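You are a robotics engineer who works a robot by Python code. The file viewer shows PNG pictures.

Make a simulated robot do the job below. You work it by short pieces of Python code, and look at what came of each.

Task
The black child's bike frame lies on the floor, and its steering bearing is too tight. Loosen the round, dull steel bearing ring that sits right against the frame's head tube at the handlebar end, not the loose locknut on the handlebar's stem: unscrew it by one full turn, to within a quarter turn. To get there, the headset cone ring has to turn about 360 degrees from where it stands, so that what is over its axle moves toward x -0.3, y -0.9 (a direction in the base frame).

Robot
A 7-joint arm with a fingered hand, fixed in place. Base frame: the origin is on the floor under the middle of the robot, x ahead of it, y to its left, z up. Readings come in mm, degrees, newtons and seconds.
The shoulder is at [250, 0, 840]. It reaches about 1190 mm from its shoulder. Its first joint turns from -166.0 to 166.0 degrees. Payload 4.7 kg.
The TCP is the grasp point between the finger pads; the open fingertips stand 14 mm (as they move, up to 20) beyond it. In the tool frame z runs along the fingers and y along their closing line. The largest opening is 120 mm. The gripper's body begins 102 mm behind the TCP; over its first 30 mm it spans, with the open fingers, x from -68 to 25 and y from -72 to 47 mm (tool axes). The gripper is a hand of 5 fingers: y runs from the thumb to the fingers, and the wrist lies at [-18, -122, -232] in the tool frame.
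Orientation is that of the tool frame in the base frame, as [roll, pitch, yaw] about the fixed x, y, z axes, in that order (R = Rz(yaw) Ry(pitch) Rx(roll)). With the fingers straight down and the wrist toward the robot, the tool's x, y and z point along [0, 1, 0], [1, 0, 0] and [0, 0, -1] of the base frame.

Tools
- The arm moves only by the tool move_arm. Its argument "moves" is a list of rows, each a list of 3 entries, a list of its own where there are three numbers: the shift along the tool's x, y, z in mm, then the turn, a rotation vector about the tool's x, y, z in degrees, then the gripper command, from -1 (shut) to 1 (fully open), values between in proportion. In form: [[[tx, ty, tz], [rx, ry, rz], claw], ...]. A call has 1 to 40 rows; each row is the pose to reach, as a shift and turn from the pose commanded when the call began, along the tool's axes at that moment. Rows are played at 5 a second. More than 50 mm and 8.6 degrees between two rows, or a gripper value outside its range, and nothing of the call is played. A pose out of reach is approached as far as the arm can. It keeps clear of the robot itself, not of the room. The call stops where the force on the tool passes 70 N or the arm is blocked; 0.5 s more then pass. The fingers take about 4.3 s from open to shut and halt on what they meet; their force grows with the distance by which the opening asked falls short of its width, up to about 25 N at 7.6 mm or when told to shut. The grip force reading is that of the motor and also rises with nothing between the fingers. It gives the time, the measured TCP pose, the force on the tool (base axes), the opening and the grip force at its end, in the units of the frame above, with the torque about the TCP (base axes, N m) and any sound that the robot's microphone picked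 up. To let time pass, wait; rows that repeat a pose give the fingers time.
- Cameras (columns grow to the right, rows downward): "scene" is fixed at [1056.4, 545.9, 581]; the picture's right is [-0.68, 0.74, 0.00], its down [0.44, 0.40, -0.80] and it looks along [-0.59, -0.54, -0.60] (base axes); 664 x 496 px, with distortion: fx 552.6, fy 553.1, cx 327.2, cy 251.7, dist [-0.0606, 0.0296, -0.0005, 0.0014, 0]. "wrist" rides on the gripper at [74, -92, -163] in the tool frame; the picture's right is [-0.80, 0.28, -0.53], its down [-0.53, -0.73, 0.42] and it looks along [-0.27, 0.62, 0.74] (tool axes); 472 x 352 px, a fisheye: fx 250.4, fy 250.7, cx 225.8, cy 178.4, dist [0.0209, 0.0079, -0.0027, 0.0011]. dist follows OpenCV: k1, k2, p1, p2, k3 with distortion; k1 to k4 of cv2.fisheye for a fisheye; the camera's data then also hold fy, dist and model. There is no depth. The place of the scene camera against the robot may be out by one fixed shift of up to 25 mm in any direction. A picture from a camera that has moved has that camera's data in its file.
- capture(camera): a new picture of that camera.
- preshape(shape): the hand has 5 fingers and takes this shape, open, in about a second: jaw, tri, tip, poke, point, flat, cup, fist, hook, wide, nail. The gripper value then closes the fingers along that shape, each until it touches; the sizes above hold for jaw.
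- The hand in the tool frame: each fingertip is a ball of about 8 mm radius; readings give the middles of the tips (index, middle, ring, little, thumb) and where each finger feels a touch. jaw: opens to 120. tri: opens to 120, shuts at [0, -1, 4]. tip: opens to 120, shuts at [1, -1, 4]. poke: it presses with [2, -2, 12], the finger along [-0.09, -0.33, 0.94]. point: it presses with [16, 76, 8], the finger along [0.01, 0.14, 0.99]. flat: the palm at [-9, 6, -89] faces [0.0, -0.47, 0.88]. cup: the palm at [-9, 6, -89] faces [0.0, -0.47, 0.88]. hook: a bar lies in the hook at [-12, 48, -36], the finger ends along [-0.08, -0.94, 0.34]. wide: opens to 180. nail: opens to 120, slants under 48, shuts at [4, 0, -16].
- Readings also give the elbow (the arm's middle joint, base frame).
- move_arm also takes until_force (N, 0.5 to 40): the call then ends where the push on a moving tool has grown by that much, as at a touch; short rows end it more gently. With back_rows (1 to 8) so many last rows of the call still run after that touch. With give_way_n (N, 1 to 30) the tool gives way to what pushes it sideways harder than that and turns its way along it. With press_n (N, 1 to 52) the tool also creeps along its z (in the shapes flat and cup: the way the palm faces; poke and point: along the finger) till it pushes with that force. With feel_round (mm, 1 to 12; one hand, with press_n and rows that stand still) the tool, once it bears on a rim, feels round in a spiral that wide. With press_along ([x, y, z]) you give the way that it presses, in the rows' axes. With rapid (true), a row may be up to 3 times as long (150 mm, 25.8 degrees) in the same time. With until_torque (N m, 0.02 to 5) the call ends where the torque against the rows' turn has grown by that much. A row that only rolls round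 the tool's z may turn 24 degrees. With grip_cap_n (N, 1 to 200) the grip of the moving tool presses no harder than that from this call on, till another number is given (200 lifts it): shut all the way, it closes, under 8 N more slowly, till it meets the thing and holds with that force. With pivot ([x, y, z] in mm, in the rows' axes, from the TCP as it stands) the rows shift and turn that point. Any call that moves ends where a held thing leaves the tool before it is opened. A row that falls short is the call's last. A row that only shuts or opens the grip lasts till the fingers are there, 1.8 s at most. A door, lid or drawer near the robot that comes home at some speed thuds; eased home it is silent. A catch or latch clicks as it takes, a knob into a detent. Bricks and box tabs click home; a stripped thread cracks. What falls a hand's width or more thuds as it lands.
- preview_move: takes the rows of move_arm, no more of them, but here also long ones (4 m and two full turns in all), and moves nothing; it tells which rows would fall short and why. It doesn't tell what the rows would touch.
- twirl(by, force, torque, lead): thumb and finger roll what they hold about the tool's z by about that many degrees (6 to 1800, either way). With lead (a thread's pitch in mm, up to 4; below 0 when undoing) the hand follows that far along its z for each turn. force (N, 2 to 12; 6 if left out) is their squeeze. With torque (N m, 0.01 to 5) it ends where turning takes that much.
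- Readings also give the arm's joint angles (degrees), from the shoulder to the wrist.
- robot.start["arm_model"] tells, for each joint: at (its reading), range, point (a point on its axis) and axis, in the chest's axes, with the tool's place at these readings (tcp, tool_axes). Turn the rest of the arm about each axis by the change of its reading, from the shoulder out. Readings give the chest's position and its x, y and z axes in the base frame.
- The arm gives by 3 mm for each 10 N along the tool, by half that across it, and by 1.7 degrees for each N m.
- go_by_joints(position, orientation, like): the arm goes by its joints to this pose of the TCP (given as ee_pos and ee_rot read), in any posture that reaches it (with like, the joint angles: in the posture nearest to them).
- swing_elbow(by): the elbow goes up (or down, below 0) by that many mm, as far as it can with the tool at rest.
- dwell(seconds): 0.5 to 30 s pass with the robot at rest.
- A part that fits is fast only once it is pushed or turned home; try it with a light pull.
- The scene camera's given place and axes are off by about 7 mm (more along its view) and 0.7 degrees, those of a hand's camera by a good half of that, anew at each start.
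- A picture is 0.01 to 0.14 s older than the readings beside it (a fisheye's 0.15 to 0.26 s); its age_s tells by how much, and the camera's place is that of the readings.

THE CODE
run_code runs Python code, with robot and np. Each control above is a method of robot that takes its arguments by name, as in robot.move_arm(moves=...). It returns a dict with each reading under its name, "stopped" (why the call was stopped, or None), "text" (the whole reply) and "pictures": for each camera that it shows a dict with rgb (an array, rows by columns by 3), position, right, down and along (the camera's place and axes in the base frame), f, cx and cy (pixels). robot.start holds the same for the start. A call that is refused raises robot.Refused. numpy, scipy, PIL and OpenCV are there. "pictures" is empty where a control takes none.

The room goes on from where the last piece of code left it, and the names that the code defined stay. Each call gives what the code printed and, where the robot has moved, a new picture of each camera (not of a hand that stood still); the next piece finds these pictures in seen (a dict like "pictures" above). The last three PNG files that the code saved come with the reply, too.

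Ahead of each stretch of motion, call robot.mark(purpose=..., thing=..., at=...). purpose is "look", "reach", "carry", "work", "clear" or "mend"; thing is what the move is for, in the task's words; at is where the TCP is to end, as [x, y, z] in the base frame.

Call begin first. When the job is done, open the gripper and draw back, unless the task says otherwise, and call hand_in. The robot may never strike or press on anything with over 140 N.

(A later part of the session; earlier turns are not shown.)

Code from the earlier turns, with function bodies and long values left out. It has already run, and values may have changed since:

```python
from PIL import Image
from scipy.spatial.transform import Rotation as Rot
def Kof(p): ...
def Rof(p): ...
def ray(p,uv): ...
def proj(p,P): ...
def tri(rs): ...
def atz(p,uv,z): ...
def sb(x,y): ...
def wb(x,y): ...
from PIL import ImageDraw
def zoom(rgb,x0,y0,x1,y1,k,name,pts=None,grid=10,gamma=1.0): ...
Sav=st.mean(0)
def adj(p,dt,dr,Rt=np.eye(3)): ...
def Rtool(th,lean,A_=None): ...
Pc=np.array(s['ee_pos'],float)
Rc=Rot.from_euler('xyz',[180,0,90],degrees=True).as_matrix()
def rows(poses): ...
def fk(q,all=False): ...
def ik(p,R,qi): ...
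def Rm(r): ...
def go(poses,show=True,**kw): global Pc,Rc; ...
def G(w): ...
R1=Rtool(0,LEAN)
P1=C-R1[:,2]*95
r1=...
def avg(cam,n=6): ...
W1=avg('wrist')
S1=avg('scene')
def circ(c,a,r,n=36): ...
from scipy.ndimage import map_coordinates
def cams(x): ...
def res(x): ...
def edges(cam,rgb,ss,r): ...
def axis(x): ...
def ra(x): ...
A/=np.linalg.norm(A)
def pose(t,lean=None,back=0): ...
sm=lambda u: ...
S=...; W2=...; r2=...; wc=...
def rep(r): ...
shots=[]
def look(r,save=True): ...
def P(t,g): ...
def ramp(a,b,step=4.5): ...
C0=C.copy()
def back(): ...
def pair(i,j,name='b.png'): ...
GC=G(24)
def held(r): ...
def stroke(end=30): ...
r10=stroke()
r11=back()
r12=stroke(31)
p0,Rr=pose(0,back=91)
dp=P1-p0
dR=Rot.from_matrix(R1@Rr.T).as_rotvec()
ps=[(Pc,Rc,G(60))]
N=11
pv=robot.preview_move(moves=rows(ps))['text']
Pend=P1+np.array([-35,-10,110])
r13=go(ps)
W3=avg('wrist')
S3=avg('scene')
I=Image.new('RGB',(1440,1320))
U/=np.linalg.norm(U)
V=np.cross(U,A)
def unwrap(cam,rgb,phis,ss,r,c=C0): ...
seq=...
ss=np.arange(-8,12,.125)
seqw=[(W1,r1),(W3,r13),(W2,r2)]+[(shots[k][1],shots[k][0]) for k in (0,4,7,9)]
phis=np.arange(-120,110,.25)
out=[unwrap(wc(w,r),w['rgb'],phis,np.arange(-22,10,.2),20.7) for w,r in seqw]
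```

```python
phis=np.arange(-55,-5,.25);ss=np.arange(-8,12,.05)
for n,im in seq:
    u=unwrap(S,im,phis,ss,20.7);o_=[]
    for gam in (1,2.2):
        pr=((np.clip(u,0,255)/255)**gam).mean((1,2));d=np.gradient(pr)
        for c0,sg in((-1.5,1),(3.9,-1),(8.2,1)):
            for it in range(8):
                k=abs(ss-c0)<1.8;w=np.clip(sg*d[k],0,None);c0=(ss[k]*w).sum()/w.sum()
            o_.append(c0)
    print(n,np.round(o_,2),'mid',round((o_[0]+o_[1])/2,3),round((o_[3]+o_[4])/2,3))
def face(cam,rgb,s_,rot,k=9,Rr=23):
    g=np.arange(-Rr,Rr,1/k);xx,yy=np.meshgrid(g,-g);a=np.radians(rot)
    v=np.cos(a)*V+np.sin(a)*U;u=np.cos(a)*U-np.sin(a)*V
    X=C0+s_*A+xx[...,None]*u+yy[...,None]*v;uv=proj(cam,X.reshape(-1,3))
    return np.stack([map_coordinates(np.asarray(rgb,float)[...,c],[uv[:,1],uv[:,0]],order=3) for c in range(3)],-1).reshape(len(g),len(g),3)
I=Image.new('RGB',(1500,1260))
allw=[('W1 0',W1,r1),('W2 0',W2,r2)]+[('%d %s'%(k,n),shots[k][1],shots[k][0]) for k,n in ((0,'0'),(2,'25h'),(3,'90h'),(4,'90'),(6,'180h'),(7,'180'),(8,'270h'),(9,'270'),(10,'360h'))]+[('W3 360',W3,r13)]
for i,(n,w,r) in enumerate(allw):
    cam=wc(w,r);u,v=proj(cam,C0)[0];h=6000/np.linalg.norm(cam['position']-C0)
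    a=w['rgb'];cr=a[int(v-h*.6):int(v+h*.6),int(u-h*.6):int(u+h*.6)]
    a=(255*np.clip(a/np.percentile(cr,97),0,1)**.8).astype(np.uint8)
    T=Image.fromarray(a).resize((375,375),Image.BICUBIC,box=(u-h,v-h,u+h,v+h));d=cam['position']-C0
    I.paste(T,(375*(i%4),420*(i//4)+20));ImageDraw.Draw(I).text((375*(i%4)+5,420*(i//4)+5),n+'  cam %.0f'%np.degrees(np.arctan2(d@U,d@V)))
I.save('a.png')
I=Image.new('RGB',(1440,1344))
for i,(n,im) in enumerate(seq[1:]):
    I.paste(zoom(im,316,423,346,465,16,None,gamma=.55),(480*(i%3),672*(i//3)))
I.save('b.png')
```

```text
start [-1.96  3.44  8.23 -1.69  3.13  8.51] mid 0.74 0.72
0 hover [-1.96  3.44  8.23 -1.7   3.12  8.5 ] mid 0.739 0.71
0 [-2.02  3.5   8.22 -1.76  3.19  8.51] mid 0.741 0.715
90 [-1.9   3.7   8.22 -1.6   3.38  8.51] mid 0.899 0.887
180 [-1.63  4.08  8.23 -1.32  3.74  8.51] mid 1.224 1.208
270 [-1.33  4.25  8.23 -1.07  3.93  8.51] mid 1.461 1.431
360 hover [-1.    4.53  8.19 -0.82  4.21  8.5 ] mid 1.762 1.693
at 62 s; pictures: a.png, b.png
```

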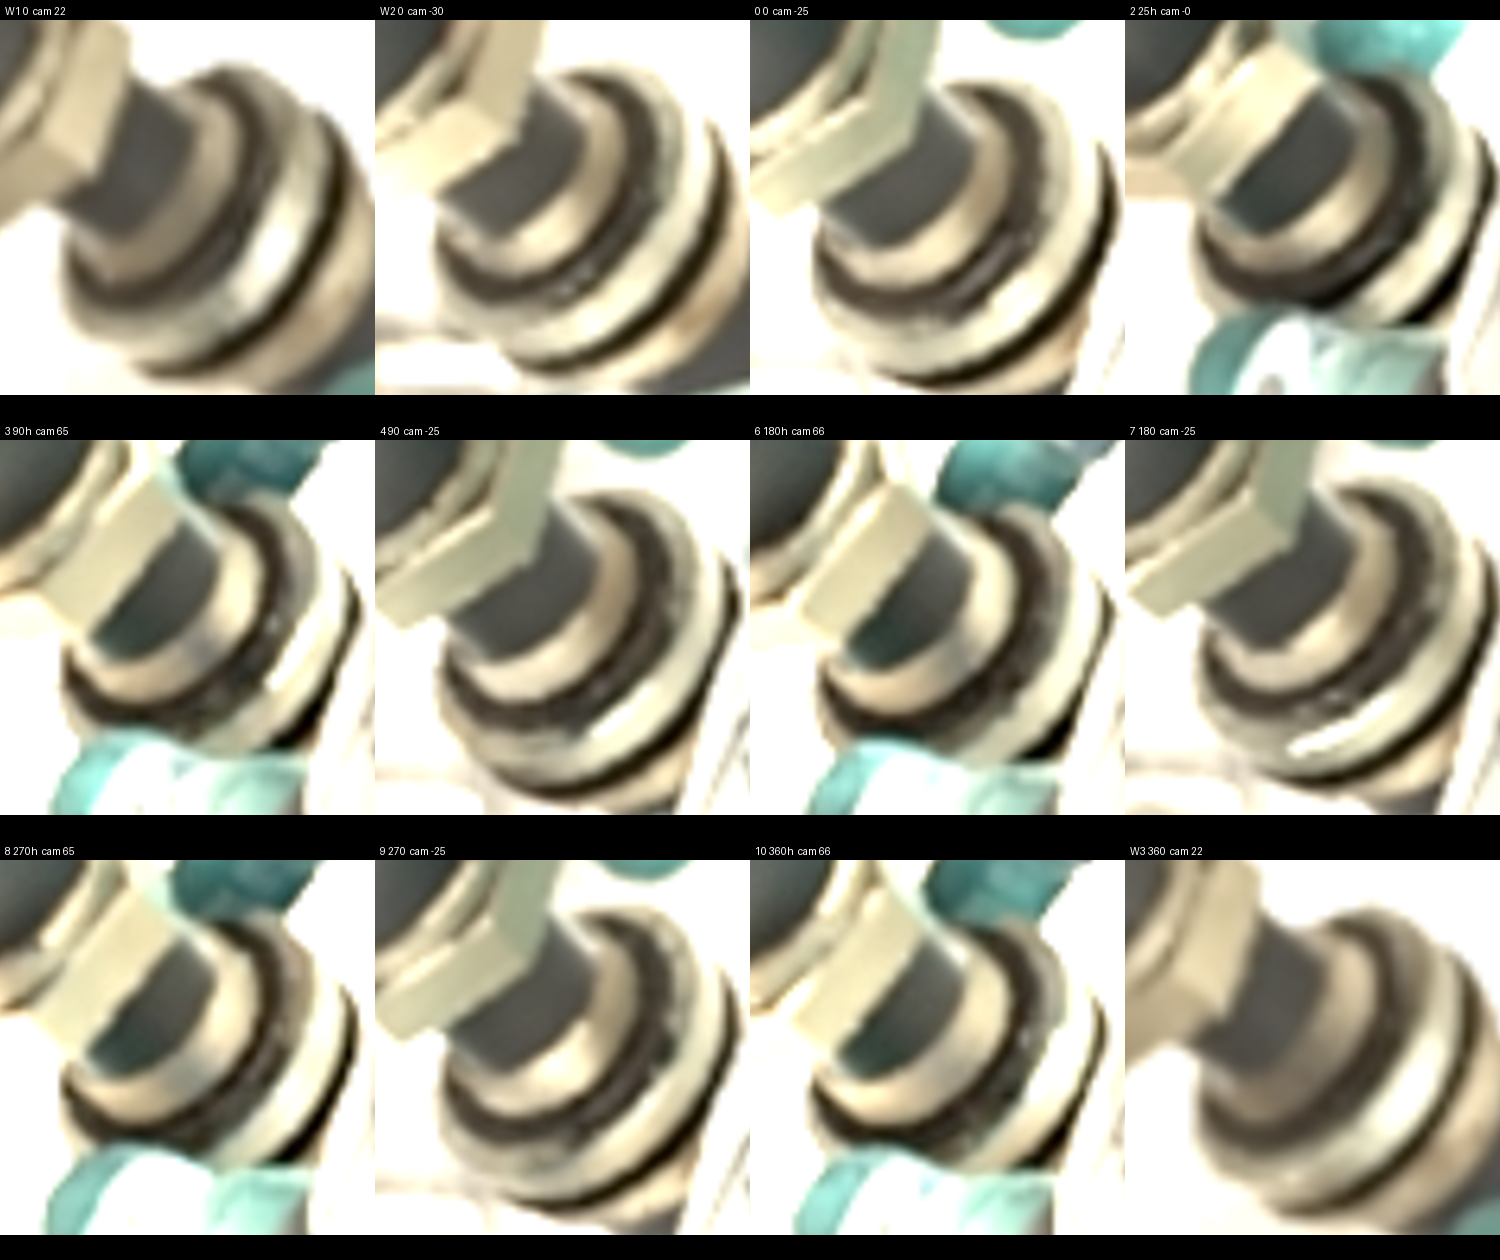

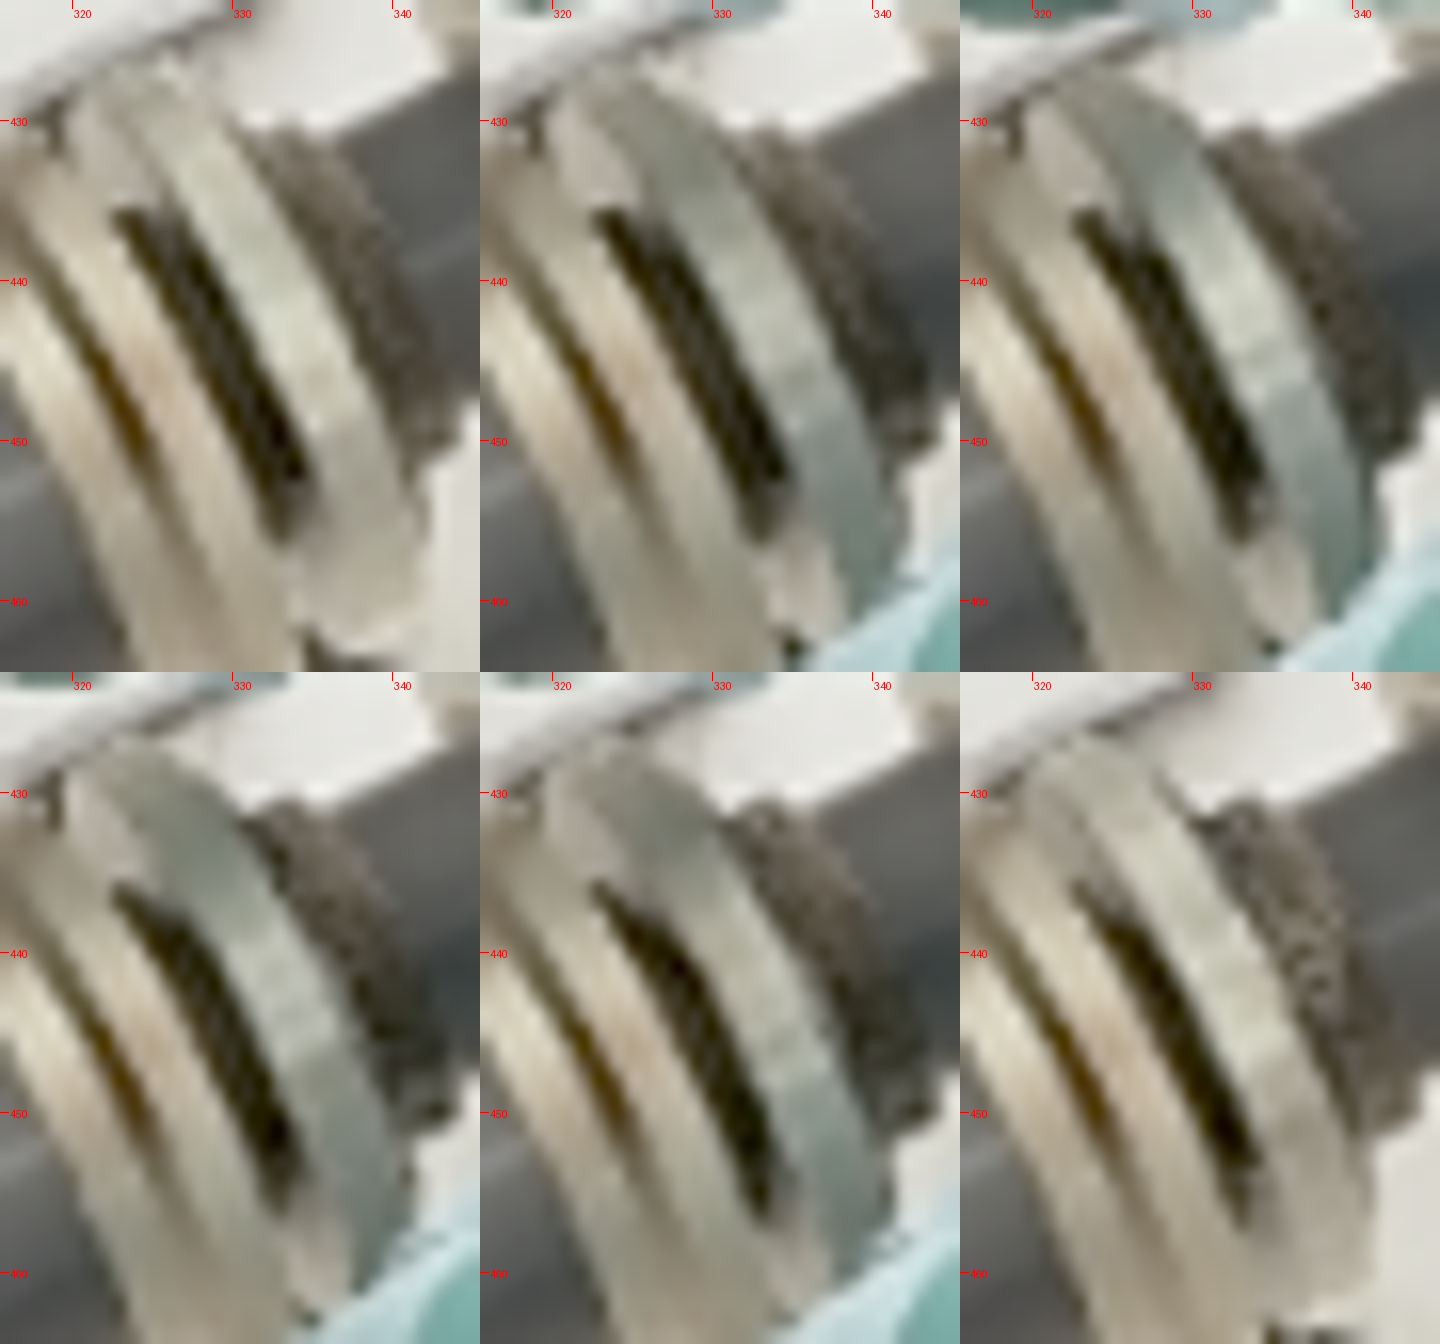

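```python
p_=Pc.copy();N=9
ps=[(p_+(Pend-p_)*sm(i/N),Rc,G(66+54*i/N)) for i in range(1,N+1)]
pv=robot.preview_move(moves=rows(ps))['text'];assert 'every row' in pv,pv
robot.mark(purpose='clear',thing='bearing ring',at=Pend.tolist())
r14=go(ps)
S4=avg('scene')
u=unwrap(S,S4['rgb'],phis,ss,20.7);pr=u.mean((1,2));d=np.gradient(pr);o_=[]
for c0,sg in((-1.5,1),(3.9,-1),(8.2,1)):
    for it in range(8):
        k=abs(ss-c0)<1.8;w=np.clip(sg*d[k],0,None);c0=(ss[k]*w).sum()/w.sum()
    o_.append(c0)
print(np.round(o_,2))
Image.fromarray(np.clip(abs(S4['rgb']-Sav)*3,0,255).astype(np.uint8)).save('a.png')
```

```text
clock: 64.5
ee_pos: [745.6, 311.1, 274.4]
ee_rot: [-179.9, 13.9, 160.6]
ft_force: [0.6, -0.8, -0.2]
wrist_torque: [-0.05, 0.0, 0.01]
width: 114.8
gripper_force: 0.1
shape: tip
fingertips: [[-0.2, 68.3, 3.2], [-10.4, -3.6, -56.3], [-30.6, -7.6, -66.3], [-43.0, -10.0, -74.5], [-0.4, -68.8, 2.4]]
joint angles: [-26.6, 44.0, 55.1, 77.9, -28.0, -36.4, -20.3]
elbow: [610.1, 180.1, 935.7]
joints allow a turn about the tool's z of: [200.0, -100.0]
chest position: [251.2, 0.5, 839.3]
chest axes: [[1.0, 0.0, -0.0001], [0.0, 1.0, -0.0001], [0.0001, 0.0001, 1.0]]
[-0.96  4.5   8.2 ]
at 64 s; pictures: scene, wrist, a.png
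```

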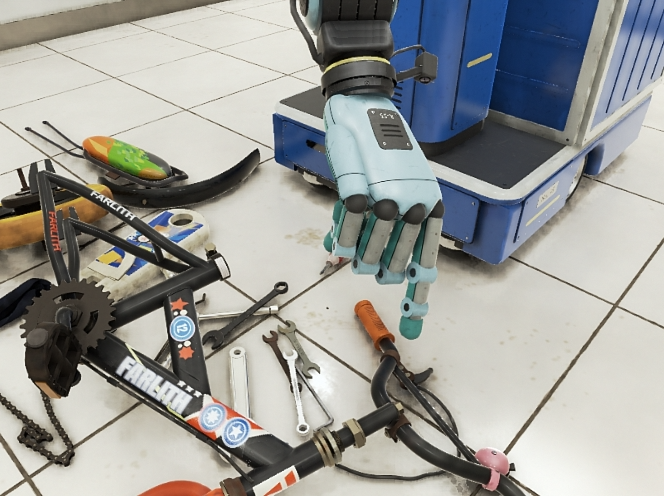

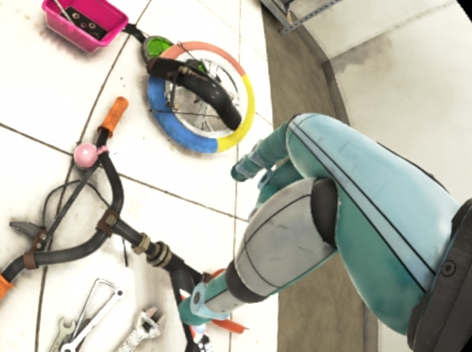

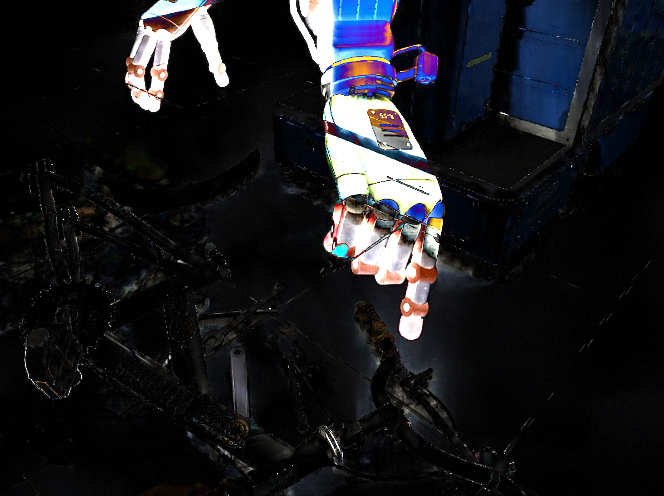

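Request:
hand_in()

```text
Handed in.
```

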